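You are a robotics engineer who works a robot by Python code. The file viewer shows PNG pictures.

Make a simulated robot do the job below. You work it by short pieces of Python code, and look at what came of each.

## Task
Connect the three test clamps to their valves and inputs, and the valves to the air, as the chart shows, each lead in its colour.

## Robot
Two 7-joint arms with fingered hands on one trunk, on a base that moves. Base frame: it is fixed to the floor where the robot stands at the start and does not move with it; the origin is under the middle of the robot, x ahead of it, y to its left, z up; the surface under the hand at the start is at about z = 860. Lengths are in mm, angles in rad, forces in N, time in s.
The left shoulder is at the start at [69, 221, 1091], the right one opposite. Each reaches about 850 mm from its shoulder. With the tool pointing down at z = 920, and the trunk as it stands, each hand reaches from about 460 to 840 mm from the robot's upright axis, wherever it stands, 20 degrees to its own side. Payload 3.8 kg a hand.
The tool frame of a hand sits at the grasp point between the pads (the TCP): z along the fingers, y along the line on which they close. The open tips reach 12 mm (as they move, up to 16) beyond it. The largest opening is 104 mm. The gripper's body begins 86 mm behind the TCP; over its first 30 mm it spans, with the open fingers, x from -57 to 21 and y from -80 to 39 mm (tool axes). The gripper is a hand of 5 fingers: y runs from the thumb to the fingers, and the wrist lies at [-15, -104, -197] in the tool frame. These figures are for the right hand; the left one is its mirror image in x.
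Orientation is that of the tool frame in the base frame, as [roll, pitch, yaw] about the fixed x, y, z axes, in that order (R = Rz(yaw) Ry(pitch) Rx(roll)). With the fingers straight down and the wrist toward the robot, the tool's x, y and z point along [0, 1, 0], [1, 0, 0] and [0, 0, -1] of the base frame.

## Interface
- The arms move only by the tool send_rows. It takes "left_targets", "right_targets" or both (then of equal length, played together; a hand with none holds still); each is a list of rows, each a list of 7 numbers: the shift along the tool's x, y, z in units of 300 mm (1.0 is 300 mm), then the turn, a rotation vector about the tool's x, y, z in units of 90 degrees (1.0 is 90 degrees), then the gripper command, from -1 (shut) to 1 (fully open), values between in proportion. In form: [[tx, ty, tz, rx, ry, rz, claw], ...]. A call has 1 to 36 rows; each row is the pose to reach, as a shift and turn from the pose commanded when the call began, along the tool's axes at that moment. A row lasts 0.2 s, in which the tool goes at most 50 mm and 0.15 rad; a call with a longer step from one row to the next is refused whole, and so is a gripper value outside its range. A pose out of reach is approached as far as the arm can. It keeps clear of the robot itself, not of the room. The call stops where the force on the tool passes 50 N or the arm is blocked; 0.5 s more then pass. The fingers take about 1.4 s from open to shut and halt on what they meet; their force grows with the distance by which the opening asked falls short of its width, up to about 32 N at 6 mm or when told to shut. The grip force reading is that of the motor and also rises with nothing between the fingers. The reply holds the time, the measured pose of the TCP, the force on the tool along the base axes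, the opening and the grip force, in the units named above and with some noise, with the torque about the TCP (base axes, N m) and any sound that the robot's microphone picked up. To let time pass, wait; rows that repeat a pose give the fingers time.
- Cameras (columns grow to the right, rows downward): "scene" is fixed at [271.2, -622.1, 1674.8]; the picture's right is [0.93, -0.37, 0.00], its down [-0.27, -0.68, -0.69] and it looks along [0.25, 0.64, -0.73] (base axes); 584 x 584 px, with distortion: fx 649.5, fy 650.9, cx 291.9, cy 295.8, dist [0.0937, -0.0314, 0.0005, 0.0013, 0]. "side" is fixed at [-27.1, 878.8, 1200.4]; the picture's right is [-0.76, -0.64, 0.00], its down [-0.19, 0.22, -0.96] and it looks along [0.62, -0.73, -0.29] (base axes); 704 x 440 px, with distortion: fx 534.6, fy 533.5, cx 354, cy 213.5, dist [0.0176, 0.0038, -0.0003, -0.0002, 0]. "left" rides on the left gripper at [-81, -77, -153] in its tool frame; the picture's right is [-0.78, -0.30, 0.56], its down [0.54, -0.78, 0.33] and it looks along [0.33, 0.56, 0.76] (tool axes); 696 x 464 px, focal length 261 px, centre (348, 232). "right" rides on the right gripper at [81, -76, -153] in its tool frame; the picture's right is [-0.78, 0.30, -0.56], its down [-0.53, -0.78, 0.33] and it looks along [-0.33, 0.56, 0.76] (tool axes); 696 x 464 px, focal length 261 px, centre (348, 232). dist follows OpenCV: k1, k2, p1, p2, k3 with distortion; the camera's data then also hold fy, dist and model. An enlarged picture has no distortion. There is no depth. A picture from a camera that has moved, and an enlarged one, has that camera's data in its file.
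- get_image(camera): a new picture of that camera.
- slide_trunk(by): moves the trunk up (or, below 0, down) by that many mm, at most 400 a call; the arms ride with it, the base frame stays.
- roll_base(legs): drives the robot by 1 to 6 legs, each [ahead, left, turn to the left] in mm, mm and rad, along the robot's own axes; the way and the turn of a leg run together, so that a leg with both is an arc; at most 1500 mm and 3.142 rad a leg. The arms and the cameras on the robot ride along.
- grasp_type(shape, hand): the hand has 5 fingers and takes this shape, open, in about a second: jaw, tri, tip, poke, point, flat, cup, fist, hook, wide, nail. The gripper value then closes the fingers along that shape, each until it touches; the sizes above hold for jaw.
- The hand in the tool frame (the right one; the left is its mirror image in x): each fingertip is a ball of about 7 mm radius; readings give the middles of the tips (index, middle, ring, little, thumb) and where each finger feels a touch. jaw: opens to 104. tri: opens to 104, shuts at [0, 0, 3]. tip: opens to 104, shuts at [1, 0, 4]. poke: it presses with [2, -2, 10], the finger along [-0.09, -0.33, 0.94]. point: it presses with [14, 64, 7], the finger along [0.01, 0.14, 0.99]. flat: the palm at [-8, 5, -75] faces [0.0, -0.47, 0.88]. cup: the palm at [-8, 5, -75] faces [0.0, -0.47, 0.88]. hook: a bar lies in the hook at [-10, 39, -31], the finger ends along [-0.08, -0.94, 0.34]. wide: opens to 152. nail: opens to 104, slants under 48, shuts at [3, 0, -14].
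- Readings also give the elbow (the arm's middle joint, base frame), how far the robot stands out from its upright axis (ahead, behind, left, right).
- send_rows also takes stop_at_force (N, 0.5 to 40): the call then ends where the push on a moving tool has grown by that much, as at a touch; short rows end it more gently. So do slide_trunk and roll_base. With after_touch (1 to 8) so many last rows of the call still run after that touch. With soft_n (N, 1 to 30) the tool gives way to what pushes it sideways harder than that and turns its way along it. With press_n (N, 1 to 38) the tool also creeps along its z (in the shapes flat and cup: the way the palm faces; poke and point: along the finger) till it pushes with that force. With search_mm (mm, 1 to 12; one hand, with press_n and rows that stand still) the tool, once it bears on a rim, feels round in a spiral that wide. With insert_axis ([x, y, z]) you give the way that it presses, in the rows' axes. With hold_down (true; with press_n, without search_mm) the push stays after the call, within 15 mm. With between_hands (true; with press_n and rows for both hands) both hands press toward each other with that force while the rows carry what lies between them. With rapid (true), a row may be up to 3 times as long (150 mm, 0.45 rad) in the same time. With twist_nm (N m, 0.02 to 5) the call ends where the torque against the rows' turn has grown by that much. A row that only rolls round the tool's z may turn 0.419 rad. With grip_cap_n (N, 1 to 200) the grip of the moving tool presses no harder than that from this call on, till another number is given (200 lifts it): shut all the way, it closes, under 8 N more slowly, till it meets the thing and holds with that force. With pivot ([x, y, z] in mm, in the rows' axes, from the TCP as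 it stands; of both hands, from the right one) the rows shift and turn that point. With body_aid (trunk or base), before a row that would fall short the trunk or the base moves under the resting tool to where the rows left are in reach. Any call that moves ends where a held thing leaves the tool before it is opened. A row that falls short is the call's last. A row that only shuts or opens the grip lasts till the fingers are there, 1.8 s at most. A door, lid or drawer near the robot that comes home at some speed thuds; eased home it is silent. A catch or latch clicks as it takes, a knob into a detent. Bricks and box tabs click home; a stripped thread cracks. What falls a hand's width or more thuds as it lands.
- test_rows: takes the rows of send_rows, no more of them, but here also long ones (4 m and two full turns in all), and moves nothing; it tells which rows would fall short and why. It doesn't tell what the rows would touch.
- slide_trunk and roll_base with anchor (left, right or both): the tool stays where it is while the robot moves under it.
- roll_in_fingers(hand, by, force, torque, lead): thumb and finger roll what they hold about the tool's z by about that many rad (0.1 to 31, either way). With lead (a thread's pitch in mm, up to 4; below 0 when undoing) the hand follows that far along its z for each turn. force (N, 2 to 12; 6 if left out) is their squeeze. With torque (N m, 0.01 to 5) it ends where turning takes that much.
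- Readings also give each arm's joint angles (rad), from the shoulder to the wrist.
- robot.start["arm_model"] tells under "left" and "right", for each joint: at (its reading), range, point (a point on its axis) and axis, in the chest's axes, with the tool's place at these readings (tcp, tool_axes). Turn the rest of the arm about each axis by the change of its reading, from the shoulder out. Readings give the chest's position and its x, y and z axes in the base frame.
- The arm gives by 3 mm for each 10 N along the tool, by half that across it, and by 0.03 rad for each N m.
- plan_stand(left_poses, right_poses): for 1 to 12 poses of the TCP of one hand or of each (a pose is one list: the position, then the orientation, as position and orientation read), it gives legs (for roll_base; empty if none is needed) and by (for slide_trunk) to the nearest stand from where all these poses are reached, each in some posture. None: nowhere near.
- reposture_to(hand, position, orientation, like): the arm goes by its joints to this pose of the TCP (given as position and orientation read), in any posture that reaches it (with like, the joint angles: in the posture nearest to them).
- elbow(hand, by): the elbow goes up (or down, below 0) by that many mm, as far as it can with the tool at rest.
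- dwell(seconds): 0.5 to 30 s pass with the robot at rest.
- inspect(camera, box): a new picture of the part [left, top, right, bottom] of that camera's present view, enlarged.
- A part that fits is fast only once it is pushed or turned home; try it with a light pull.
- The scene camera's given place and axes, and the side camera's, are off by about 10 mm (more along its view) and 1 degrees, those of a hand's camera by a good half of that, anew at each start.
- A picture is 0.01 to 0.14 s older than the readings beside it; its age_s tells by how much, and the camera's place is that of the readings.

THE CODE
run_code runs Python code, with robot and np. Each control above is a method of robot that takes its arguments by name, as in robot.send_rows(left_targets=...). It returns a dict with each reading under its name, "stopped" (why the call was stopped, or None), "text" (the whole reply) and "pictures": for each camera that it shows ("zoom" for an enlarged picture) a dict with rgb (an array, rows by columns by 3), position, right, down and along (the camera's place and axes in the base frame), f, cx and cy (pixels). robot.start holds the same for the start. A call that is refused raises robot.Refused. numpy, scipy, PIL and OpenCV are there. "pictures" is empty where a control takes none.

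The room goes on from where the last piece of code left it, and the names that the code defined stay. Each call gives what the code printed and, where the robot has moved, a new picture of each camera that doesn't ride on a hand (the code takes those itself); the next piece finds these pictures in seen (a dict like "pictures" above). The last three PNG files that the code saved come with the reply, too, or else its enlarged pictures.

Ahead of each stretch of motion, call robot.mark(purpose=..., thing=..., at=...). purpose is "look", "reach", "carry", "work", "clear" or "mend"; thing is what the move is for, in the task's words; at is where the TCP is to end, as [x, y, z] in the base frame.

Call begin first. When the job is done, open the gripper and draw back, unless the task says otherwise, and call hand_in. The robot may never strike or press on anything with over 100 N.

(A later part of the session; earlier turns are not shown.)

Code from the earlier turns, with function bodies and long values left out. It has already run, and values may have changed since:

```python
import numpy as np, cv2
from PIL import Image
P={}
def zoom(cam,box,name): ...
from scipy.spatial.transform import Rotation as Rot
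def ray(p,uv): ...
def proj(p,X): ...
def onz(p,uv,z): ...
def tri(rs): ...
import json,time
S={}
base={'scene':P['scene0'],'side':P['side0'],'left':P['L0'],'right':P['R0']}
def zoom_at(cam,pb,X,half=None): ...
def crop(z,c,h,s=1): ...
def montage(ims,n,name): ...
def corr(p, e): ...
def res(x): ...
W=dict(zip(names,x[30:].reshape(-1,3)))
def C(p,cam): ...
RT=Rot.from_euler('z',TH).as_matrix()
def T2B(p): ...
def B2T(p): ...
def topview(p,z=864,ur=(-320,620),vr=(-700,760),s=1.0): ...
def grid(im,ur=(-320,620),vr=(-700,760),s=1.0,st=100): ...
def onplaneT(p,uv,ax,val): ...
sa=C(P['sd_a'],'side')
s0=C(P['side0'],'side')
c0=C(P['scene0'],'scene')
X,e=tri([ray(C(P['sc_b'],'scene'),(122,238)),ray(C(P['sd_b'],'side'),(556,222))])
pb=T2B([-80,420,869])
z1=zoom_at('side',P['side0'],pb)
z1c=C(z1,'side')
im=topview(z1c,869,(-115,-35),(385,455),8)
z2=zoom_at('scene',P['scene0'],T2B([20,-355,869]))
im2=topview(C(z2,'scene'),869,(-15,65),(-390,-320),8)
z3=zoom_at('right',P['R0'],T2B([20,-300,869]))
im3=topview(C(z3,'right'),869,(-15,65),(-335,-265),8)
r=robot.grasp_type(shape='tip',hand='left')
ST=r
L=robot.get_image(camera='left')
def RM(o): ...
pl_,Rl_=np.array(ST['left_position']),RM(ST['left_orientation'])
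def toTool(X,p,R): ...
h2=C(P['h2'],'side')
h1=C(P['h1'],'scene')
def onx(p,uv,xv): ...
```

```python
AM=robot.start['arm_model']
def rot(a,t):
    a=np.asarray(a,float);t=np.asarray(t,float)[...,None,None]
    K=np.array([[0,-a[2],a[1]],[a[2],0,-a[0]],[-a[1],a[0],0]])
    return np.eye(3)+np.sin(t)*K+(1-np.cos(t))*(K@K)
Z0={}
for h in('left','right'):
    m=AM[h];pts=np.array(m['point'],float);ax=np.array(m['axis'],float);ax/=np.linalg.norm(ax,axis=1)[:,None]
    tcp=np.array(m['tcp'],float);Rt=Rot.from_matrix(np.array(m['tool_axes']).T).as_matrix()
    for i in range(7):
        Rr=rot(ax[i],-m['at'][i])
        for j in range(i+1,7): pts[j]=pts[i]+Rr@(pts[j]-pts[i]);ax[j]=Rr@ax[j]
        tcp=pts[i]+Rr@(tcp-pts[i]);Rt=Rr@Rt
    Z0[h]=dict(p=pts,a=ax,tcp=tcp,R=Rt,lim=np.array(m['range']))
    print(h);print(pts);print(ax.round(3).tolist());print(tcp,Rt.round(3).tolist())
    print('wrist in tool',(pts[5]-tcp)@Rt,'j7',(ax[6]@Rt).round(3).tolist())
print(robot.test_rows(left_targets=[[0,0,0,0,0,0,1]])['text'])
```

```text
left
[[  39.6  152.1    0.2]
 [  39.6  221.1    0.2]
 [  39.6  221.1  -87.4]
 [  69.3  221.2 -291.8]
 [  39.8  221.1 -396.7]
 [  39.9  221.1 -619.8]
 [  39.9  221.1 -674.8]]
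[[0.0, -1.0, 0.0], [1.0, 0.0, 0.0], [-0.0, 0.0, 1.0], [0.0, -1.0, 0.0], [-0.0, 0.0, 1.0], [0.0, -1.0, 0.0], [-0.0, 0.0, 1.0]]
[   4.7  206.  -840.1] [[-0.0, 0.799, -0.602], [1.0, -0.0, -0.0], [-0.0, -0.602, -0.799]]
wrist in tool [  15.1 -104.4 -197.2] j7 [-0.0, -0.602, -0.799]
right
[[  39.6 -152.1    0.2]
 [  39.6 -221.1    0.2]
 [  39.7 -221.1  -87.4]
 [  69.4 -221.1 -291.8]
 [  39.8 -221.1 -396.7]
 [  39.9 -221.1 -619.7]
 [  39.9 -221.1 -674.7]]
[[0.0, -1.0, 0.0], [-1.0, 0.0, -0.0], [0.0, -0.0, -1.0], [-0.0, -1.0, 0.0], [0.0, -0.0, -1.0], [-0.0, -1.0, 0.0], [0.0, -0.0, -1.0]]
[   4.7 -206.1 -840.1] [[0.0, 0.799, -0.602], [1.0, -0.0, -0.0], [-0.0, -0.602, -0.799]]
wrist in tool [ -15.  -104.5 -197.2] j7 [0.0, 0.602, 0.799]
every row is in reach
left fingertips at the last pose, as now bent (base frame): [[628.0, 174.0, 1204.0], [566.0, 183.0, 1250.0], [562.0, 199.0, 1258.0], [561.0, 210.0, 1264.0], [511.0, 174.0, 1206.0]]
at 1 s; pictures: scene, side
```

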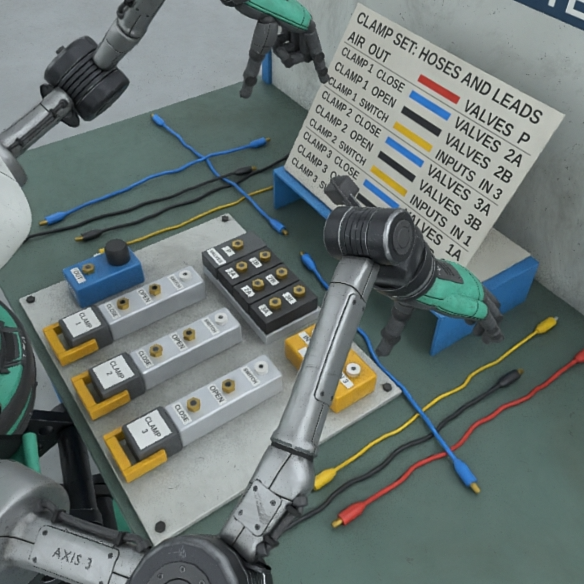

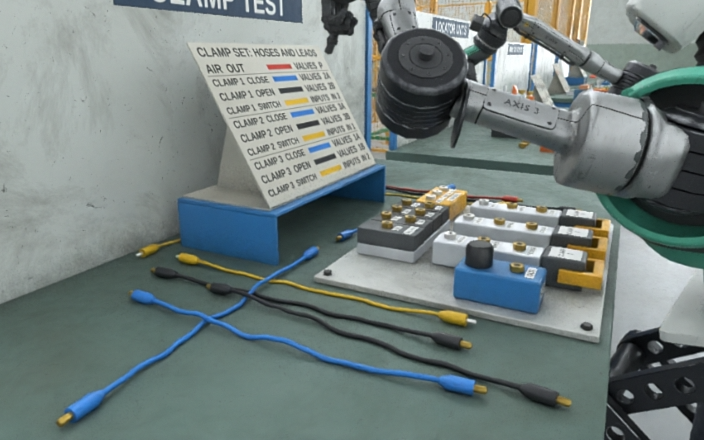

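```python
src=r'''
import numpy as np
from scipy.spatial.transform import Rotation as Rot
EX,EY,EZ=np.eye(3)
SG={'left':1,'right':-1}
LIM=Z0['left']['lim']
def Rx(t):return rot(EX,t)
def Ry(t):return rot(EY,t)
def Rz(t):return rot(EZ,t)
UA=np.array([29.7,0,-292.]);FA=np.array([-29.5,0,-328.])
def SH(h):return np.array([39.6,221.1*SG[h],0.2])
def WT(h):return np.array([15.05*SG[h],-104.45,-197.2])
def fk(h,q,chest):
    # q (...,7) -> dict of frames in chest's parent frame
    q=np.asarray(q,float);s=SG[h];cp,cR=chest
    R3=cR@Ry(-q[...,0])@Rx(s*q[...,1])@Rz(s*q[...,2]);R4=R3@Ry(-q[...,3]);R5=R4@Rz(s*q[...,4]);R6=R5@Ry(-q[...,5]);R7=R6@Rz(s*q[...,6])
    Sp=cp+cR@SH(h);Ep=Sp+R3@UA;Wp=Ep+R4@FA;Rt=R7@Z0[h]['R']
    return dict(S=Sp,E=Ep,W=Wp,R3=R3,R4=R4,R5=R5,R7=R7,R=Rt,p=Wp-Rt@WT(h))
PSI=np.radians(np.arange(-180,180,4.))
def wrap(a):return (a+np.pi)%(2*np.pi)-np.pi
def ik(h,p,R,chest,psi=PSI):
    s=SG[h];cp,cR=chest
    Wc=cR.T@(p+R@WT(h)-cp)-SH(h);R7=cR.T@R@Z0[h]['R'].T
    d=np.linalg.norm(Wc);a=np.linalg.norm(UA);b=np.linalg.norm(FA)
    c=(d*d-a*a-b*b)/(2*a*b)
    if abs(c)>=1:return np.zeros((0,7))
    q4=np.arccos(c)+np.arctan2(29.7,292)+np.arctan2(29.5,328)
    w0=UA+Ry(-q4)@FA;w0/=np.linalg.norm(w0);w=Wc/d
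    A0=np.stack([w0,EY,np.cross(w0,EY)],1)
    n=np.cross(EZ,w);n=n/np.linalg.norm(n) if np.linalg.norm(n)>1e-6 else EY
    A1=np.stack([w,n,np.cross(w,n)],1)
    R3=rot(w,psi)@A1@A0.T
    # R3=Ry(a)Rx(b)Rz(c)
    b_=np.arcsin(np.clip(-R3[:,1,2],-1,1));a_=np.arctan2(R3[:,0,2],R3[:,2,2]);c_=np.arctan2(R3[:,1,0],R3[:,1,1])
    Rw=np.swapaxes(R3@Ry(-q4),1,2)@R7
    e=np.arccos(np.clip(Rw[:,2,2],-1,1));f=np.arctan2(Rw[:,1,2],Rw[:,0,2]);g=np.arctan2(Rw[:,2,1],-Rw[:,2,0])
    out=[]
    for A,B,Cc in((a_,b_,c_),(a_+np.pi,np.pi-b_,c_+np.pi)):
        for F,Ee,Gg in((f,e,g),(f+np.pi,-e,g+np.pi)):
            out.append(np.stack([wrap(-A),wrap(s*B),wrap(s*Cc),np.full_like(A,q4),wrap(s*F),-Ee,wrap(s*Gg)],1))
    return np.concatenate(out)
def margin(q): return np.minimum(q-LIM[:,0],LIM[:,1]-q).min(-1)
def chain(a,b,ra,rb,n): 
    return [list(np.array(a)*(1-t)+np.array(b)*t)+[ra*(1-t)+rb*t] for t in np.linspace(0,1,n)]
def hand_spheres(h,w=24):
    # right hand figures; first two are the pinching tips
    y=w/2+7
    Sx=[[0,y,3.6,7],[0,-y,2.6,7]]
    dip=[1.5,y+6*(1-w/104)-5*w/104,-13];pip=[3,25+22*w/104+6,-33];ip=[2,-y-1+5*w/104,-19.6];mp=[4,-22-21*w/104,-52]
    Sx+=chain(dip,pip,8,9,3)+chain(pip,[6,31,-79],9,11,4)+chain(ip,mp,9,12,3)+chain(mp,[5,-30,-90],13,18,3)
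    for P_,D_,T_,M_ in(((-11,36,-28),(-10,0,-27),(-9,-4,-42),(-11,31,-76)),((-28,32,-35),(-26,1,-35),(-25,-8,-50),(-29,28,-80)),((-44,22,-44),(-41,-2,-43),(-35,-9,-55),(-47,20,-84))):
        Sx+=chain(P_,D_,9,8.5,4)+[list(T_)+[7]]+chain(P_,M_,9,11,3)[1:]
    for xx in(-38,-17,2):
        Sx+=chain([xx,18,-90],[xx,-40,-135],19,20,3)
    Sx+=chain([-15,-55,-135],[-15,-104,-197],42,45,3)+[[85,-83,-162,20],[55,-85,-170,16]]
    Sx=np.array(Sx,float)
    if h=='left':Sx[:,0]*=-1
    return Sx
def arm_spheres(F):
    # F from fk, batched
    o=[]
    Ep,Wp,R3,R4,R5=F['E'],F['W'],F['R3'],F['R4'],F['R5'];Sp=np.broadcast_to(F['S'],Ep.shape)
    def add(P_,r):o.append(np.concatenate([P_,np.full(P_.shape[:-1]+(1,),r)],-1))
    for t,r in((.3,62),(.5,40),(.7,40)):add(Sp*(1-t)+Ep*t,r)
    for k in(-25,25):add(Ep+R3[...,1]*k,55)
    for L in(70,120,170,220,270):add(Wp+R4[...,2]*L,33)
    for k in(-25,25):add(Wp+R5[...,1]*k,44)
    return np.stack(o,-2)
def sd_box(X,lo,hi):
    d=np.maximum(np.array(lo)-X,X-np.array(hi));return np.linalg.norm(np.maximum(d,0),axis=-1)+np.minimum(d.max(-1),0)
TZ=861.
BOX={'table':((-215,-670,820),(543,670,TZ)),'wall':((543,-700,0),(600,700,2200)),'panel':((-200,-250,850),(200,250,871)),
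'stand':((285,-226,940),(495,226,957)),'legL':((285,215,850),(495,226,950)),'legR':((285,-226,850),(495,-215,950)),
'air':((-122,176,860),(-10,224,917)),'knob':((-55,181,900),(-19,217,946)),'valves':((80,-66,860),(190,137,919)),'inputs':((88,-228,860),(166,-98,911))}
for i,v in enumerate((100.2,-14.2,-128.4)):
    BOX['cl%d'%i]=((-115,v-20,860),(56,v+20,913));BOX['hd%d'%i]=((-197,v-32,860),(-113,v+32,917))
def sd_chart(X):
    a=np.array([300,957.]);b=np.array([452,1215.]);L=np.linalg.norm(b-a);t=(b-a)/L;n=np.array([t[1],-t[0]])
    Y=X[...,[0,2]]-a
    return np.minimum(sd_box(np.stack([Y@t,X[...,1],Y@n],-1),(0,-216,-3),(L,216,8)),sd_box(X,(400,-180,950),(490,180,1100)))
def sd_env(X,names=False):
    D=[sd_box(X,*b) for b in BOX.values()]+[sd_chart(X)]
    D=np.stack(D,-1)
    return D if names else D.min(-1)
ENVN=list(BOX)+['chart']
def sd_plugs(X,filled,hgt=38):
    if not filled:return np.full(X.shape[:-1],999.)
    Sx=np.array([SK[k] for k in filled]);d=X[...,None,:]-Sx
    dz=d[...,2]-np.clip(d[...,2],0,hgt-7)
    return (np.sqrt(d[...,0]**2+d[...,1]**2+dz**2)-7.5).min(-1)
def plug_axis(h,th):
    # th>0: pin toward the index side (option A)
    return np.array([np.sin(th)*(1 if h=='right' else -1),0,np.cos(th)])
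PINCH=np.array([0,0,3.3])
def pickR(h,th,dirn,roll=0,slope=0):
    a=np.array([np.cos(dirn)*np.cos(slope),np.sin(dirn)*np.cos(slope),np.sin(slope)]);d=-EZ+a*a[2];d/=np.linalg.norm(d)
    at=plug_axis(h,th);dt=EZ-at*at[2];dt/=np.linalg.norm(dt)
    return rot(a,roll)@np.stack([a,d,np.cross(a,d)],1)@np.stack([at,dt,np.cross(at,dt)],1).T
def insR(h,at,yaw):
    # yaw: heading of the tool's z in the table plane
    ft=EZ-at*at[2];ft/=np.linalg.norm(ft);f=np.array([np.cos(yaw),np.sin(yaw),0]);a=-EZ
    return np.stack([a,f,np.cross(a,f)],1)@np.stack([at,ft,np.cross(at,ft)],1).T
def mkchest(u,v,hd,z,pitch,dx=30):
    R=Rz(hd);return np.array([u,v,z])+R@[dx,0,0],R@Ry(pitch)
def body_sd(X,chest):
    Y=(X-chest[0])@chest[1]
    return np.minimum(sd_box(Y,(-90,-130,-420),(135,130,70)),sd_box(Y,(-90,-90,60),(190,90,330)))
def best(h,p,R,chest,full=False):
    q=ik(h,p,R,chest)
    if not len(q):return (-9,None) if not full else (q,np.zeros(0))
    m=margin(q);k=m>-0.05
    if not k.any():return (m.max(),None) if not full else (q[k],m[k])
    q=q[k];m=m[k];A=arm_spheres(fk(h,q,chest))
    ce=(sd_env(A[...,:3])-A[...,3]).min(-1);cb=(body_sd(A[:,3:,:3],chest)-A[:,3:,3]).min(-1)
    sc=np.minimum(np.minimum(m,(ce-10)/100),cb/60)
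    if full:return q,sc
    i=sc.argmax();return sc[i],q[i]
'''
exec(src)
SK={n:B2T(W[n]) for n in S}
def chest_of(r): return B2T(r['chest position']),RT.T@Rot.from_matrix(np.array(r['chest axes']).T).as_matrix()
def pose_of(r,h): return B2T(r[h+'_position']),RT.T@RM(r[h+'_orientation'])
ch=chest_of(ST);print(ch[0])
for h in SG:
    F=fk(h,ST[h+'_joint angles'],ch);p,R=pose_of(ST,h);print(F['p']-p,np.degrees(Rot.from_matrix(F['R']@R.T).as_rotvec()))
    q=ik(h,p,R,ch);print(np.abs(q-ST[h+'_joint angles']).max(1).min())
PL={'bA_n':(-74,420,180),'bA_f':(373,419,0),'k1_n':(-152,400,180),'k1_f':(293,350,0),'bB_l':(237,617,90),'bB_r':(259,170,-90),'k2_n':(-37,341,180),'k2_f':(410,343,0),'yL_n':(-28,281,180),'yL_f':(419,282,0),'yW_l':(511,280,90),'bC_l':(250,49,90),'bC_r':(180,-393,-90),'yR_n':(20,-297,180),'yR_f':(470,-281,0),'kR_n':(-103,-325,180),'kR_f':(344,-322,0),'r_n':(25,-355,180),'r_f':(472,-354,0)}
for n,(u,v,d) in PL.items():
    o=[]
    for h in SG:
        for th in(52,-40):
            R=pickR(h,np.radians(th),np.radians(d));p=np.array([u,v,869])-R@PINCH
            Hs=hand_spheres(h,28);X=Hs[:,:3]@R.T+p;D=sd_env(X,True)-Hs[:,3:];D[:2,0]=99
            j=np.unravel_index(D.argmin(),D.shape);o.append('%s%+d: %4.0f %-6s'%(h[0],th,D.min(),ENVN[j[1]]))
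    print(n,' | '.join(o))
```

```text
[-347.7   35.5 1098.7]
[-0.5 -0.8  1.4] [-0.  -0.1 -0.2]
0.021575459582661827
[-0.9  1.1 -0.3] [ 0.1 -0.1  0. ]
0.041129168194997456
bA_n l+52:    9 table  | l-40:    9 table  | r+52:    9 table  | r-40:    9 table 
bA_f l+52:    9 table  | l-40:    9 table  | r+52:    9 table  | r-40:    9 table 
k1_n l+52:    9 table  | l-40:    9 table  | r+52:    9 table  | r-40:    9 table 
k1_f l+52:    9 table  | l-40:    9 table  | r+52:    9 table  | r-40:    9 table 
bB_l l+52:    9 table  | l-40:    9 table  | r+52:    9 table  | r-40:    9 table 
bB_r l+52:  -12 legL   | l-40:  -13 legL   | r+52:  -20 stand  | r-40:  -13 legL  
k2_n l+52:    9 table  | l-40:    9 table  | r+52:    9 table  | r-40:    9 table 
k2_f l+52:    8 chart  | l-40:    9 table  | r+52:    9 table  | r-40:    6 stand 
yL_n l+52:    2 panel  | l-40:    3 panel  | r+52:    3 panel  | r-40:    2 panel 
yL_f l+52:  -31 chart  | l-40:    9 table  | r+52:    9 table  | r-40:  -30 chart 
yW_l l+52:  -65 wall   | l-40:  -64 chart  | r+52:  -60 chart  | r-40:  -65 wall  
bC_l l+52:  -44 chart  | l-40:  -19 inputs | r+52:   -6 stand  | r-40:  -43 chart 
bC_r l+52:    9 table  | l-40:    2 legR   | r+52:    9 table  | r-40:  -21 inputs
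yR_n l+52:    9 table  | l-40:    9 table  | r+52:    9 table  | r-40:    9 table 
yR_f l+52:    9 legR   | l-40:  -44 chart  | r+52:  -47 chart  | r-40:    9 legR  
kR_n l+52:    9 table  | l-40:    9 table  | r+52:    9 table  | r-40:   -3 inputs
kR_f l+52:    9 table  | l-40:   -9 inputs | r+52:    9 table  | r-40:    9 table 
r_n l+52:    9 table  | l-40:    9 table  | r+52:    9 table  | r-40:    9 table 
r_f l+52:    9 table  | l-40:  -11 chart  | r+52:  -11 chart  | r-40:    9 table
at 1 s; pictures: none, as the robot has not moved
```

```python
def pickpose(h,th,u,v,d,z=869,roll=0):
    R=pickR(h,np.radians(th),np.radians(d),np.radians(roll));return np.array([u,v,z])-R@PINCH,R
t0=time.time()
for z,pit in((1100,.2),(1240,.12),(1370,.05)):
  print('trunk',z)
  for n,h,th in(('bA_n','left',52),('bA_n','left',-40),('bA_n','right',52),('bA_f','left',52),('bA_f','left',-40),('bB_l','left',52),('bB_l','left',-40),('bB_l','right',52)):
    p,R=pickpose(h,th,*PL[n])
    print(n,h,th)
    for u in(-380,-480,-580):
        print('   ',u,' '.join('%5.2f'%max(best(h,p,R,mkchest(u,v,0,z,pit))[0],-.99) for v in range(600,-301,-100)))
print(time.time()-t0)
```

```text
trunk 1100
bA_n left 52
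    -380  0.57  0.69  0.54  0.49  0.54  0.53  0.39  0.22 -0.99 -0.99
    -480  0.42  0.67  0.62  0.63  0.49  0.32  0.21 -0.99 -0.99 -0.99
    -580 -0.99  0.39  0.52  0.43  0.29  0.07 -0.99 -0.99 -0.99 -0.99
bA_n left -40
    -380 -0.99 -0.02  0.17  0.18  0.11  0.11  0.20  0.26  0.38  0.47
    -480 -0.99 -0.99 -0.05  0.05  0.04  0.02  0.09  0.26  0.47 -0.99
    -580 -0.99 -0.99 -0.99 -0.20 -0.02  0.08  0.24  0.32 -0.99 -0.99
bA_n right 52
    -380  0.51  0.50  0.55  0.56  0.44  0.05 -0.99 -0.99 -0.99 -0.99
    -480  0.56  0.62  0.59  0.55  0.26 -0.99 -0.99 -0.99 -0.99 -0.99
    -580  0.36  0.48  0.54 -0.99 -0.99 -0.99 -0.99 -0.99 -0.99 -0.99
bA_f left 52
    -380 -0.99 -0.99 -0.99  0.48  0.55  0.54  0.50  0.46 -0.99 -0.99
    -480 -0.99 -0.99 -0.99 -0.99 -0.99 -0.99 -0.99 -0.99 -0.99 -0.99
    -580 -0.99 -0.99 -0.99 -0.99 -0.99 -0.99 -0.99 -0.99 -0.99 -0.99
bA_f left -40
    -380  0.05  0.55  0.83  0.85  0.79  0.76 -0.99 -0.99 -0.99 -0.99
    -480 -0.99 -0.99 -0.99 -0.99 -0.99 -0.99 -0.99 -0.99 -0.99 -0.99
    -580 -0.99 -0.99 -0.99 -0.99 -0.99 -0.99 -0.99 -0.99 -0.99 -0.99
bB_l left 52
    -380 -0.99 -0.99 -0.99 -0.99 -0.99 -0.99 -0.99 -0.99 -0.99 -0.99
    -480 -0.99 -0.99 -0.99 -0.99 -0.99 -0.99 -0.99 -0.99 -0.99 -0.99
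    -580 -0.99 -0.99 -0.99 -0.99 -0.99 -0.99 -0.99 -0.99 -0.99 -0.99
bB_l left -40
    -380  0.26  0.41  0.44  0.50  0.64  0.73  0.74  0.77 -0.99 -0.99
    -480 -0.99  0.35  0.61  0.68  0.73  0.74  0.64 -0.99 -0.99 -0.99
    -580 -0.99 -0.99 -0.99 -0.99 -0.99 -0.99 -0.99 -0.99 -0.99 -0.99
bB_l right 52
    -380  0.65  0.66  0.44  0.03 -0.99 -0.99 -0.99 -0.99 -0.99 -0.99
    -480  0.80  0.52 -0.99 -0.99 -0.99 -0.99 -0.99 -0.99 -0.99 -0.99
    -580 -0.99 -0.99 -0.99 -0.99 -0.99 -0.99 -0.99 -0.99 -0.99 -0.99
trunk 1240
bA_n left 52
    -380  0.51  0.83  0.75  0.71  0.72  0.58  0.39  0.23 -0.99 -0.99
    -480  0.28  0.64  0.73  0.72  0.61  0.46  0.25 -0.99 -0.99 -0.99
    -580 -0.99 -0.99  0.36  0.44  0.26 -0.99 -0.99 -0.99 -0.99 -0.99
bA_n left -40
    -380 -0.99 -0.04  0.21  0.24  0.21  0.15  0.15  0.22  0.42  0.59
    -480 -0.99 -0.99 -0.02  0.11  0.14  0.14  0.18  0.31  0.59 -0.99
    -580 -0.99 -0.99 -0.99 -0.99 -0.99 -0.99 -0.99 -0.99 -0.99 -0.99
bA_n right 52
    -380  0.73  0.71  0.71  0.70  0.37 -0.11 -0.99 -0.99 -0.99 -0.99
    -480  0.65  0.75  0.72  0.51  0.04 -0.99 -0.99 -0.99 -0.99 -0.99
    -580  0.36  0.47 -0.99 -0.99 -0.99 -0.99 -0.99 -0.99 -0.99 -0.99
bA_f left 52
    -380 -0.99 -0.99 -0.99 -0.99  0.52  0.50  0.52  0.31 -0.99 -0.99
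    -480 -0.99 -0.99 -0.99 -0.99 -0.99 -0.99 -0.99 -0.99 -0.99 -0.99
    -580 -0.99 -0.99 -0.99 -0.99 -0.99 -0.99 -0.99 -0.99 -0.99 -0.99
bA_f left -40
    -380 -0.99  0.31  0.67  0.78  0.75  0.37 -0.99 -0.99 -0.99 -0.99
    -480 -0.99 -0.99 -0.99 -0.99 -0.99 -0.99 -0.99 -0.99 -0.99 -0.99
    -580 -0.99 -0.99 -0.99 -0.99 -0.99 -0.99 -0.99 -0.99 -0.99 -0.99
bB_l left 52
    -380 -0.99 -0.99 -0.99 -0.99 -0.99 -0.99 -0.99 -0.99 -0.99 -0.99
    -480 -0.99 -0.99 -0.99 -0.99 -0.99 -0.99 -0.99 -0.99 -0.99 -0.99
    -580 -0.99 -0.99 -0.99 -0.99 -0.99 -0.99 -0.99 -0.99 -0.99 -0.99
bB_l left -40
    -380  0.13  0.46  0.53  0.61  0.74  0.75  0.79  0.57 -0.99 -0.99
    -480 -0.99 -0.99  0.50  0.74  0.74  0.60 -0.99 -0.99 -0.99 -0.99
    -580 -0.99 -0.99 -0.99 -0.99 -0.99 -0.99 -0.99 -0.99 -0.99 -0.99
bB_l right 52
    -380  0.92  0.69  0.35 -0.99 -0.99 -0.99 -0.99 -0.99 -0.99 -0.99
    -480  0.65  0.28 -0.99 -0.99 -0.99 -0.99 -0.99 -0.99 -0.99 -0.99
    -580 -0.99 -0.99 -0.99 -0.99 -0.99 -0.99 -0.99 -0.99 -0.99 -0.99
trunk 1370
bA_n left 52
    -380  0.32  0.66  0.84  0.85  0.80  0.67  0.50 -0.99 -0.99 -0.99
    -480 -0.99  0.29  0.65  0.73  0.60  0.27 -0.99 -0.99 -0.99 -0.99
    -580 -0.99 -0.99 -0.99 -0.99 -0.99 -0.99 -0.99 -0.99 -0.99 -0.99
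bA_n left -40
    -380 -0.99 -0.99  0.13  0.25  0.27  0.29  0.33  0.41  0.60 -0.99
    -480 -0.99 -0.99 -0.99 -0.99  0.20  0.26  0.32 -0.99 -0.99 -0.99
    -580 -0.99 -0.99 -0.99 -0.99 -0.99 -0.99 -0.99 -0.99 -0.99 -0.99
bA_n right 52
    -380  0.72  0.75  0.78  0.54  0.12 -0.99 -0.99 -0.99 -0.99 -0.99
    -480  0.65  0.71  0.54 -0.99 -0.99 -0.99 -0.99 -0.99 -0.99 -0.99
    -580 -0.99 -0.99 -0.99 -0.99 -0.99 -0.99 -0.99 -0.99 -0.99 -0.99
bA_f left 52
    -380 -0.99 -0.99 -0.99 -0.99 -0.99 -0.99 -0.99 -0.99 -0.99 -0.99
    -480 -0.99 -0.99 -0.99 -0.99 -0.99 -0.99 -0.99 -0.99 -0.99 -0.99
    -580 -0.99 -0.99 -0.99 -0.99 -0.99 -0.99 -0.99 -0.99 -0.99 -0.99
bA_f left -40
    -380 -0.99 -0.99 -0.99 -0.99 -0.99 -0.99 -0.99 -0.99 -0.99 -0.99
    -480 -0.99 -0.99 -0.99 -0.99 -0.99 -0.99 -0.99 -0.99 -0.99 -0.99
    -580 -0.99 -0.99 -0.99 -0.99 -0.99 -0.99 -0.99 -0.99 -0.99 -0.99
bB_l left 52
    -380 -0.99 -0.99 -0.99 -0.99 -0.99 -0.99 -0.99 -0.99 -0.99 -0.99
    -480 -0.99 -0.99 -0.99 -0.99 -0.99 -0.99 -0.99 -0.99 -0.99 -0.99
    -580 -0.99 -0.99 -0.99 -0.99 -0.99 -0.99 -0.99 -0.99 -0.99 -0.99
bB_l left -40
    -380 -0.99  0.16  0.60  0.76  0.76  0.76 -0.99 -0.99 -0.99 -0.99
    -480 -0.99 -0.99 -0.99 -0.99 -0.99 -0.99 -0.99 -0.99 -0.99 -0.99
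    -580 -0.99 -0.99 -0.99 -0.99 -0.99 -0.99 -0.99 -0.99 -0.99 -0.99
bB_l right 52
    -380  0.75  0.45 -0.99 -0.99 -0.99 -0.99 -0.99 -0.99 -0.99 -0.99
    -480 -0.99 -0.99 -0.99 -0.99 -0.99 -0.99 -0.99 -0.99 -0.99 -0.99
    -580 -0.99 -0.99 -0.99 -0.99 -0.99 -0.99 -0.99 -0.99 -0.99 -0.99
1.0551161766052246
at 1 s; pictures: none, as the robot has not moved
```

```python
GD=17.  # pinch to the plug's front face
def inspose(h,th,sock,yaw,up=0):
    R=insR(h,plug_axis(h,np.radians(th)),np.radians(yaw));return SK[sock]+[0,0,GD+up]-R@PINCH,R
def handclear(h,p,R,filled=(),w=28,hgt=38):
    Hs=hand_spheres(h,w);X=Hs[:,:3]@R.T+p
    return (sd_env(X)-Hs[:,3])[2:].min(),(sd_plugs(X,list(filled),hgt)-Hs[:,3]).min()
order=['OUT','C1C','C1O','C1S','C2C','C2O','C2S','C3C','C3O','C3S','P','1A','1B','2A','2B','3A','3B','IN1','IN2','IN3']
yaws=np.arange(-180,180,10)
for h,th in(('left',52),('left',-40),('right',52),('right',-40)):
    chs=mkchest(-390,50,0,1200,.14)
    print(h,th);print('     ',''.join('%-6d'%y for y in yaws[::6]))
    for k in order:
        s='';s2=''
        for y in yaws:
            p,R=inspose(h,th,k,y);ce,cp=handclear(h,p,R,[o for o in order if o!=k],hgt=40);b=best(h,p,R,chs)[0]
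            _,cp2=handclear(h,p,R,[o for o in order if o!=k],hgt=75)
            s+= 'x' if ce<4 else '.' if b<.2 else 'n' if cp<2 else 'o' if cp2<2 else '#'
        print('%-5s'%k,s)
```

```text
left 52
      -180  -120  -60   0     60    120   
OUT   ..xxxxxx####...............xxxxxxxx.
C1C   ..nnnn##oooo........................
C1O   ....nn#####onn...........#..........
C1S   ......#####onnn........n###o........
C2C   ...nnn###ooon.......................
C2O   ....nnno#ooonn......................
C2S   ......ooo##onnnno..onnnn............
C3C   .....n###ooooo###...................
C3O   ......#n#ooonnnnooo.................
C3S   .......nononnnnnoooonn..............
P     xxxxxxx..########onnnnnnnnnnn.....xx
1A    xxxxxxx.nnnnooooooonnnnnnoon.......x
1B    xxxxxxxxxnnnnnnnnoonnnnnnnno.....xxx
2A    xxxxxxx.noonnnn##ononnnnnn.........x
2B    xxxxxxxxxnnnnnnnnnnnnnnnnnn......xxx
3A    xxxxxxx.noonnnnonooon##n#..........x
3B    xxxxxxxxxnnnnnnnnnoonnnnn........xxx
IN1   xxxxxxxx..onnoo##nonnnn............x
IN2   .xxxxxxx..nnnnnnnoonn...............
IN3   ..xxxxxx...nnnnn#on#................
left -40
      -180  -120  -60   0     60    120   
OUT   xxxxxxxx..............###oooooo##xxx
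C1C   nnnnn.................#ooooooooooonn
C1O   nnnnnn.....x......nnnnn..noooooooonn
C1S   oono####........nnnnnnn........ooonn
C2C   nnnnn.........................oooonn
C2O   nnnnnnn........................ooonn
C2S   nnnnnooooo..oooon................oon
C3C   nnnnnnnnoo........................nn
C3O   nnnnnnnooooo.......................n
C3S   oooooooooooooo......................
P     no###############ooooo..............
1A    nnnnnnnnnnnnnnooono#...............n
1B    ..####oooonnnnnnnnnn..........xxxxxx
2A    nnnnnnnnnnnnnnnnno#.................
2B    ..#oooonnnnnnnnnnnn...........xxxxxx
3A    .nnnnnnnnnnnnnnnn...................
3B    ..#oooonnnnnnnnnnn............xxxxxx
IN1   ...#oooonnnnnno.................xx..
IN2   ...nnnonnnnnnn..................xx..
IN3   ....nnonnnnnn...................xx..
right 52
      -180  -120  -60   0     60    120   
OUT   ..xxxxxxxx.............##noooxxxxxx.
C1C   .........................ooo###nnn..
C1O   .......................nnooo#n#nn...
C1S   ............#nnnn....nnnno#oono.....
C2C   .........................ooo###nnnn.
C2O   .........o##...........nnooo#onnn...
C2S   ........oo###.........nnnooon##.....
C3C   ....nnnn................#######nn...
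C3O   ......noo.............nnnn#####.....
C3S   ......oooo#..........nnnno####......
P     xx.........#####ooonnnnnonnn.xxxxxxx
1A    xx........nnnnnooon###nnnnoon.xxxxxx
1B    xxxx......n#nnnnnnnnnnnnnnnnxxxxxxxx
2A    xx......nnoonnnnnooononnnnoon.xxxxxx
2B    xxxx....oonnnnnnnnonnnnnnnnnxxxxxxxx
3A    xx.....nnnonnnn...no#####oooo.xxxxxx
3B    xxxx...noonnnnnnnnn#onnnnnnoxxxxxxxx
IN1   xxx...nnoooonooonoo##nnnnnno..xxxxxx
IN2   xxx...nnnonnnnnnnno##nnnnnn....xxxxx
IN3   xxx...nnnooonnnnnno########.....xxxx
right -40
      -180  -120  -60   0     60    120   
OUT   xxxx#........................xxxxxxx
C1C   nnnoooo#........................nnnn
C1O   nnnooo.x......................nnnnnn
C1S   oooo................nooo....ooonnnon
C2C   nnnooooooooooo##................nnnn
C2O   nnnoooooooonnnnnnnn............nnnnn
C2S   nnoooo........nnnnnn.........ooonnnn
C3C   nnnooooooooooo#................nnnnn
C3O   nnnooooooooonnnn..............nnnnnn
C3S   oooooo.....nnnnnnn..........#####ooo
P     ...................nnnnnnnnnnnnnoooo
1A    n................o#onnnnnnnnnnnnnnnn
1B    .xxxxxx..........nnnnnnnnnnnnnoooo#.
2A    nn..............#onnnnnnnnnnnnnnnnnn
2B    .xxxxxx.........nnnnnnnnnnnnnnoooo#.
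3A    nn............nnoo#####..#onnnnnnnnn
3B    .xxxxxx.......nnnnnnnooonoo########.
IN1   #..xx.........o#ooonnnnnnnnnnnonnno#
IN2   ...xx........nnnooonnnnnnnnnnnonnno#
IN3   ...xx........nnnooo#################
at 1 s; pictures: none, as the robot has not moved
```

```python
for n in('bC_l','bB_r'):
  u,v,d=PL[n]
  for h in SG:
    for th in(50,58,66,-38,-46,-55):
        o=[]
        for roll in(-8,0,8):
            p,R=pickpose(h,th,u,v,d,869,roll)
            Hs=hand_spheres(h,24);X=Hs[:,:3]@R.T+p;D=sd_env(X,True)-Hs[:,3:];D[:,0]=99
            j=np.unravel_index(D.argmin(),D.shape);o.append((round(D.min()),ENVN[j[1]],Hs[j[0],:3].round().tolist()))
        if max(a[0] for a in o)>-8:print(n,h,th,o)
```

```text
bC_l left -46 [(-14, 'inputs', [-85.0, -83.0, -162.0]), (-4, 'stand', [29.0, 28.0, -80.0]), (-15, 'stand', [29.0, 28.0, -80.0])]
bC_l left -55 [(3, 'stand', [-6.0, 31.0, -79.0]), (-7, 'stand', [11.0, 31.0, -76.0]), (-16, 'stand', [29.0, 28.0, -80.0])]
bC_l right 50 [(-4, 'valves', [-15.0, -55.0, -135.0]), (-5, 'stand', [6.0, 31.0, -79.0]), (-12, 'stand', [2.0, 18.0, -90.0])]
bC_l right 58 [(3, 'stand', [5.0, 33.0, -64.0]), (-7, 'stand', [6.0, 31.0, -79.0]), (-13, 'stand', [2.0, 18.0, -90.0])]
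bC_l right 66 [(2, 'stand', [5.0, 33.0, -64.0]), (-7, 'stand', [6.0, 31.0, -79.0]), (-14, 'stand', [2.0, 18.0, -90.0])]
at 1 s; pictures: none, as the robot has not moved
```

```python
def zoomT(cam,XT,mag=6,pb=None):
    pb=pb or (base[cam] if cam in('scene','side') else robot.get_image(camera=cam)['pictures'][cam])
    uv=proj(C(pb,cam),T2B(XT))[0];H,Wd=pb['rgb'].shape[:2];hw=Wd/2/mag;hh=H/2/mag
    u=np.clip(uv[0],hw,Wd-hw);v=np.clip(uv[1],hh,H-hh)
    return C(robot.inspect(camera=cam,box=[float(u-hw),float(v-hh),float(u+hw),float(v+hh)])['pictures']['zoom'],cam)
def tv(cam,c,z=869,half=50,s=4,mag=6,st=10):
    zz=zoomT(cam,[c[0],c[1],z],mag);ur=(c[0]-half,c[0]+half);vr=(c[1]-half,c[1]+half)
    return grid(topview(zz,z,ur,vr,s),ur,vr,s,st)
montage([tv(cam,PL[n][:2]) for cam in('scene','side') for n in('k1_f','k1_n','bA_f','bA_n')],4,'m.png')
```

```text
at 1 s; pictures: m.png
```

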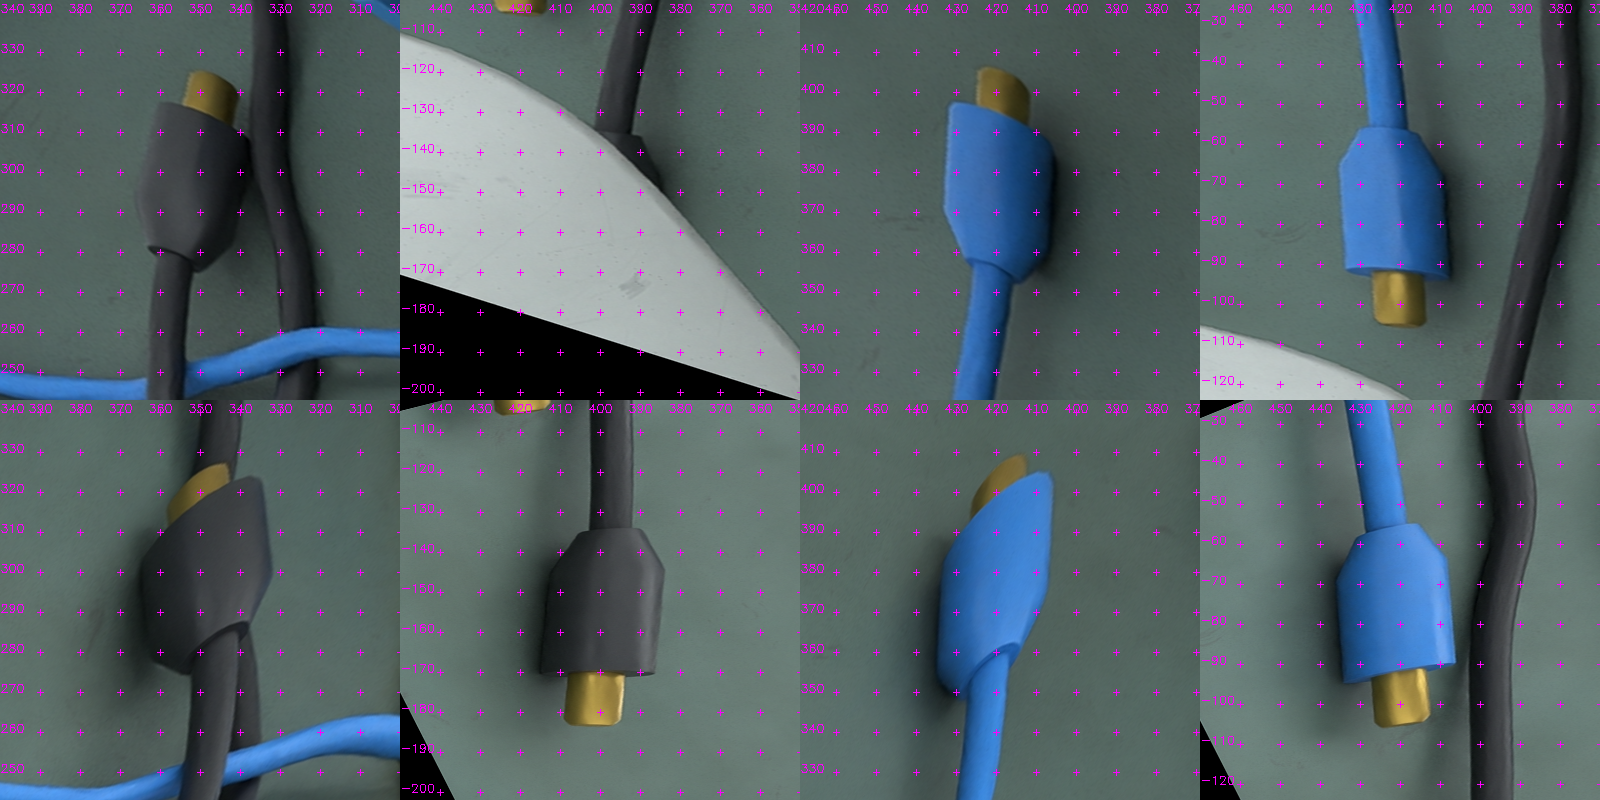

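```python
src2=r'''
from scipy.interpolate import PchipInterpolator,CubicSpline
from scipy.spatial.transform import Slerp
FILLED=[]
def upd(r,show=True):
    global ST
    ST={**ST,**{k:v for k,v in r.items() if k!='pictures'}}
    if show:
        print('t',r.get('time'),'stopped:',r.get('stopped'))
        known=('time','left_','right_','trunk travel','robot x','stands out','chest ')
        for l in r['text'].split('\n'):
            if not l.startswith(known):print('  >',l)
    return r
def stat(h):
    p,R=pose_of(ST,h);q=np.array(ST[h+'_joint angles'])
    A=arm_spheres(fk(h,q,chest_of(ST)))
    print(h,'pinch',p+R@PINCH,'w',ST[h+'_width'],'gf',ST[h+'_grip_force'],'F',np.array(ST[h+'_ft_force'])@RT,'q',q.round(2).tolist(),'m %.2f'%margin(q),'elbow',B2T(ST[h+'_elbow']),'armclear %.0f'%(sd_env(A[:,:3])-A[:,3]).min())
def gw(w):return float(np.clip(w/52-1,-1,1))
def cur(h):return pose_of(ST,h)
def path(way,vmax=42,wmax=.125,ease=True,nmin=3):
    # way: list of (p,R); smooth curve through them, sampled to rows
    Ps=np.array([w[0] for w in way]);Rs=Rot.from_matrix(np.array([w[1] for w in way]))
    seg=np.maximum(np.linalg.norm(np.diff(Ps,axis=0),axis=1)/vmax,(Rs[1:]*Rs[:-1].inv()).magnitude()/wmax)+1e-3
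    t=np.r_[0,np.cumsum(seg)];Q=Rs.as_quat()
    for i in range(1,len(Q)):
        if Q[i]@Q[i-1]<0:Q[i]*=-1
    tt=np.linspace(0,t[-1],600);Pp=PchipInterpolator(t,Ps)(tt)
    Rr=Slerp(t,Rs)(np.clip(tt,0,t[-1]));Qq=Rr.as_quat()
    for i in range(1,len(Qq)):
        if Qq[i]@Qq[i-1]<0:Qq[i]*=-1
    ds=np.maximum(np.linalg.norm(np.diff(Pp,axis=0),axis=1)/vmax,(Rr[1:]*Rr[:-1].inv()).magnitude()/wmax);s=np.r_[0,np.cumsum(ds)]
    L_=s[-1]
    if ease:
        n=max(nmin,int(np.ceil(L_+2.0)));k=np.arange(n)+.5;v=np.minimum(1,np.minimum(k/1.8,(n-k)/2.2));u=np.cumsum(v)/v.sum()*L_
    else:
        n=max(nmin,int(np.ceil(L_)));u=np.arange(1,n+1)/n*L_
    ti=np.clip(np.interp(u,s,tt),0,t[-1])
    return list(zip(PchipInterpolator(t,Ps)(ti),Slerp(t,Rs)(ti).as_matrix()))
def torows(ref,poses,g):
    p0,R0=ref;g=np.broadcast_to(g,(len(poses),))
    return [[float(x) for x in np.r_[(p-p0)@R0/300,Rot.from_matrix(R0.T@R).as_rotvec()/(np.pi/2),gg]] for (p,R),gg in zip(poses,g)]
def track(h,poses,q0=None,chest=None):
    chest=chest or chest_of(ST);q=np.array(ST[h+'_joint angles']) if q0 is None else q0;Q=[]
    for p,R in poses:
        c=ik(h,p,R,chest,np.radians(np.arange(-180,180,2.)))
        if not len(c):Q.append(np.full(7,np.nan));continue
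        mm=np.minimum(c-LIM[:,0],LIM[:,1]-c)
        cost=((c-q)**2).sum(1)+(np.maximum(0,.35-mm)**2).sum(1)*1.5+(mm.min(1)<0)*5
        q=c[cost.argmin()];Q.append(q)
    return np.array(Q)
def other_spheres(h):
    o='left' if h=='right' else 'right';p,R=cur(o);Hs=hand_spheres(o,ST[o+'_width'])
    return np.r_[np.c_[Hs[:,:3]@R.T+p,Hs[:,3]],arm_spheres(fk(o,np.array(ST[o+'_joint angles']),chest_of(ST)))]
def check(h,poses,w=30,test=True,verbose=True):
    ch=chest_of(ST);Q=track(h,poses);w=np.broadcast_to(w,(len(poses),));O=other_spheres(h);out=[]
    for (p,R),q,ww in zip(poses,Q,w):
        Hs=hand_spheres(h,ww);X=Hs[:,:3]@R.T+p;D=sd_env(X,True)-Hs[:,3:];D[:2,0]=99
        A=arm_spheres(fk(h,q,ch)) if np.isfinite(q[0]) else np.array([[0,0,3000,1.]]*5)
        al=np.r_[np.c_[X,Hs[:,3]],A]
        do=(np.linalg.norm(al[:,None,:3]-O[None,:,:3],axis=2)-al[:,None,3]-O[None,:,3]).min()
        out.append((D.min(),(sd_plugs(X,FILLED,45)-Hs[:,3]).min(),(sd_env(A[:,:3])-A[:,3]).min(),do,min((body_sd(X,ch)-Hs[:,3]).min(),(body_sd(A[3:,:3],ch)-A[3:,3]).min()),margin(q)*100,D.min(0).argmin()))
    o=np.array(out)
    if verbose:
        print(len(poses),'rows; min: '+', '.join('%s %.0f@%d'%(n,np.nanmin(o[:,i]),np.nanargmin(o[:,i])) for i,n in enumerate(('hand','plugs','arm','other','body','joint%'))),ENVN[int(o[o[:,0].argmin(),6])],'NaN' if np.isnan(Q).any() else '','jump %.2f'%np.nanmax(np.abs(np.diff(np.r_[[ST[h+'_joint angles']],Q],axis=0))),'qend',Q[-1].round(2).tolist())
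    if test:
        ps=poses if len(poses)<=36 else [poses[i] for i in np.linspace(0,len(poses)-1,36).round().astype(int)]
        print('   test:',robot.test_rows(**{h+'_targets':torows(cur(h),ps,[gw(w[-1])]*len(ps))})['text'].split('\n'+h+' fingertips')[0])
    return o
GRIP={'left':1.,'right':1.}
def run(h,poses,g=None,**kw):
    g=np.broadcast_to(GRIP[h] if g is None else g,(len(poses),));i=0;ref=cur(h)
    nch=int(np.ceil(len(poses)/36));sz=int(np.ceil(len(poses)/nch))
    while i<len(poses):
        ps=poses[i:i+sz];r=upd(robot.send_rows(**{h+'_targets':torows(ref,ps,g[i:i+sz])},**kw));GRIP[h]=float(g[i:i+sz][-1])
        if r['stopped']:break
        ref=ps[-1];i+=sz
    stat(h);p,R=cur(h);print('   err',p-poses[-1][0],np.degrees(Rot.from_matrix(R@poses[-1][1].T).as_rotvec()))
    return r
def mark(purpose,thing,pT):robot.mark(purpose=purpose,thing=thing,at=[round(float(x),1) for x in T2B(pT)])
def up(pose,dz,du=0,dv=0):return pose[0]+np.array([du,dv,dz]),pose[1]
def shot(cam,name=None,s=2):
    p=robot.get_image(camera=cam)['pictures'][cam]
    if name:Image.fromarray(p['rgb']).resize((p['rgb'].shape[1]*s,p['rgb'].shape[0]*s),Image.LANCZOS).save(name+'.png')
    return p
'''
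exec(src2)
open('lib1.py','w').write(src);open('lib2.py','w').write(src2)
mark('reach','blue lead',[373,419,869])
r=upd(robot.slide_trunk(by=150));print(r['text'])
ch=chest_of(ST);print(ch)
for nm,(p,R) in (('bA_f',pickpose('left',52,*PL['bA_f'])),('bA_n',pickpose('left',52,*PL['bA_n'])),('k2_f',pickpose('left',52,*PL['k2_f']))):print(nm,best('left',p,R,ch))
for k in('C1C','2A'):
    print(k,[(y,round(best('left',*inspose('left',52,k,y),ch)[0],2)) for y in range(-150,61,15)])
```

```text
t 3.4 stopped: None
time: 3.4
left_position: [571.0, 173.4, 1356.7]
left_orientation: [-3.136, 0.001, 1.57]
left_ft_force: [0.0, 1.2, 1.0]
left_ft_torque: [0.0, 0.04, -0.04]
left_width: 104.1
left_grip_force: 0.0
left_shape: tip
left_fingertips: [[0.1, 58.2, 1.9], [8.7, -3.7, -47.0], [25.2, -7.3, -54.7], [36.0, -8.0, -61.3], [0.0, -59.6, 2.4]]
left_joint angles: [1.691, 0.367, -0.634, 1.255, 0.789, -1.962, 0.466]
left_elbow: [299.8, 310.6, 1301.1]
right_position: [602.2, -220.2, 1234.9]
right_orientation: [-3.135, 0.0, 1.57]
right_ft_force: [-0.7, 0.1, -0.1]
right_ft_torque: [-0.02, 0.01, 0.0]
right_width: 103.5
right_grip_force: 0.1
right_shape: jaw
right_fingertips: [[6.1, 58.2, 3.0], [-10.9, 58.9, 4.4], [-27.7, 58.8, 0.3], [-43.1, 57.3, -19.2], [-0.2, -59.0, 2.1]]
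right_joint angles: [1.717, 0.754, -1.185, 1.429, -1.953, 1.511, -2.531]
right_elbow: [252.9, -401.6, 1289.0]
trunk travel left (down, up): [-325.0, 131.0]
robot x, y, heading: [0.2, 1.4, 0.003]
stands out: [679.0, 316.0, 387.0, 477.0]
chest position: [-15.8, -0.2, 1254.7]
chest axes: [[0.9989, 0.0, -0.0473], [0.0, 1.0, 0.0001], [0.0473, -0.0001, 0.9989]]
(array([-392.1,   45.8, 1254.7]), array([[ 1. ,  0.2,  0. ],
       [-0.2,  1. , -0. ],
       [-0. ,  0. ,  1. ]]))
bA_f (np.float64(0.5015497833207307), array([ 1. ,  0.7, -1.2,  0.8,  0.3, -1.1,  2.5]))
bA_n (np.float64(0.4979967561571199), array([ 0.7,  1.5, -1.4,  1.4,  2.3, -1.5, -1.5]))
k2_f (np.float64(-0.0711479279202915), array([ 1.4,  0.3, -2.6,  0.3,  1.6, -0.8,  2.6]))
C1C [(-150, np.float64(0.3)), (-135, np.float64(0.41)), (-120, np.float64(0.52)), (-105, np.float64(0.61)), (-90, np.float64(0.47)), (-75, np.float64(0.33)), (-60, np.float64(0.19)), (-45, np.float64(0.06)), (-30, np.float64(-0.06)), (-15, np.float64(-0.14)), (0, np.float64(-0.17)), (15, np.float64(-0.15)), (30, np.float64(-0.07)), (45, np.float64(-0.8)), (60, np.float64(-0.43))]
2A [(-150, -9), (-135, -9), (-120, -9), (-105, np.float64(0.31)), (-90, np.float64(0.61)), (-75, np.float64(0.88)), (-60, np.float64(0.9)), (-45, np.float64(0.7)), (-30, np.float64(0.53)), (-15, np.float64(0.42)), (0, np.float64(0.36)), (15, np.float64(0.37)), (30, np.float64(0.45)), (45, np.float64(0.43)), (60, np.float64(0.36))]
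at 3 s; pictures: scene, side
```

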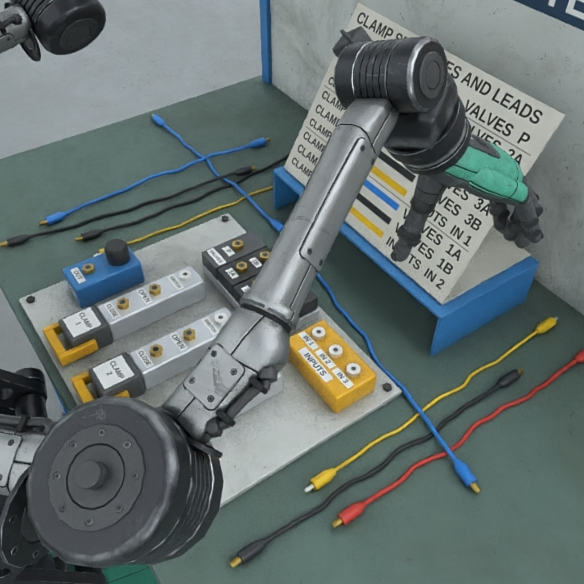

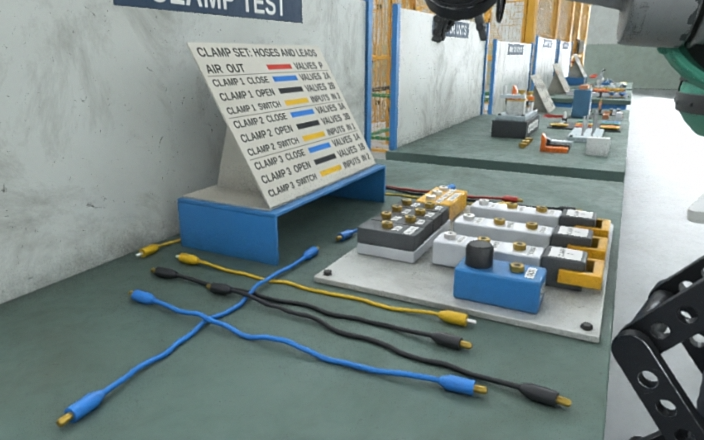

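```python
HP=[]   # hand camera pictures kept for calibration
for h in SG: HP.append((h,shot(h,h),dict(ST)))
CAMT={c:B2T(C(base[c],c)['position']) for c in('scene','side')};print(CAMT)
def occl(Sp,X,cam='scene'):
    o=CAMT[cam];d=X-o;L_=np.linalg.norm(d);d=d/L_;t=np.clip((Sp[:,:3]-o)@d,0,L_)
    return (np.linalg.norm(Sp[:,:3]-o-t[:,None]*d,axis=1)-Sp[:,3]).min()
def allsph(h,p,R,q,chest=None,w=30):
    Hs=hand_spheres(h,w);return np.r_[np.c_[Hs[:,:3]@R.T+p,Hs[:,3]],arm_spheres(fk(h,q,chest or chest_of(ST)))]
pr,Rr=cur('right');print(pr)
for tgt,yw in(((-60,-560,1100),-30),((-100,-600,1050),-40),((0,-560,1050),-20),((-150,-620,1000),-50),((-50,-600,1000),-20)):
    ps=path([cur('right'),(np.array(tgt,float),Rz(np.radians(yw))@Rr)]);check('right',ps,100);q=track('right',ps)[-1]
    Sp=allsph('right',*ps[-1],q);print(tgt,{k:round(occl(Sp,SK[k])) for k in('C3C','C3S','C2C','IN3','3B','C1C')})
g=pickpose('left',52,373,419,-1.5)
way=[cur('left'),(np.array([290,300,1180.]),Rot.from_matrix([cur('left')[1],g[1]]).mean([.35,.65]).as_matrix()),up(g,60)]
psL=path(way);check('left',psL,np.linspace(100,32,len(psL)))
```

```text
{'scene': array([-253.3, -623.2, 1663.1]), 'side': array([-194.3,  901.7, 1199.5])}
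[ 156.1 -314.6 1234.9]
11 rows; min: hand 99@0, plugs 954@0, arm 328@0, other 225@0, body 249@0, joint% 49@0 table  jump 0.53 qend [0.87, 1.69, -0.75, 1.87, -1.93, 1.16, -2.31]
   test: every row is in reach
(-60, -560, 1100) {'C3C': 48, 'C3S': 45, 'C2C': 87, 'IN3': 19, '3B': 87, 'C1C': 120}
13 rows; min: hand 99@0, plugs 954@0, arm 328@0, other 225@0, body 249@0, joint% 49@0 table  jump 1.05 qend [0.56, 1.86, -0.71, 1.86, -1.94, 0.93, -2.09]
   test: every row is in reach
(-100, -600, 1050) {'C3C': 94, 'C3S': 104, 'C2C': 136, 'IN3': 85, '3B': 152, 'C1C': 170}
11 rows; min: hand 99@0, plugs 954@0, arm 327@3, other 226@0, body 248@0, joint% 48@0 table  jump 0.10 qend [1.46, 1.48, -1.42, 1.68, -1.95, 1.03, -2.49]
   test: every row is in reach
(0, -560, 1050) {'C3C': 102, 'C3S': 84, 'C2C': 143, 'IN3': 45, '3B': 118, 'C1C': 177}
14 rows; min: hand 99@0, plugs 954@0, arm 280@13, other 225@0, body 249@0, joint% 49@1 table  jump 0.28 qend [1.96, 1.87, -2.0, 1.9, -2.25, 1.15, -2.08]
   test: every row is in reach
(-150, -620, 1000) {'C3C': 135, 'C3S': 154, 'C2C': 177, 'IN3': 144, '3B': 207, 'C1C': 212}
13 rows; min: hand 99@0, plugs 954@0, arm 285@12, other 226@0, body 249@0, joint% 41@12 table  jump 0.50 qend [1.54, 1.61, -1.65, 1.66, -1.9, 0.84, -2.59]
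   test: every row is in reach
(-50, -600, 1000) {'C3C': 144, 'C3S': 143, 'C2C': 188, 'IN3': 112, '3B': 184, 'C1C': 197}
20 rows; min: hand 69@19, plugs 954@0, arm 98@19, other 221@0, body 196@0, joint% 8@0 table  jump 0.15 qend [1.09, 0.87, -1.22, 1.04, 0.4, -1.17, 2.45]
   test: every row is in reach
at 3 s; pictures: scene, side, left.png, right.png
```

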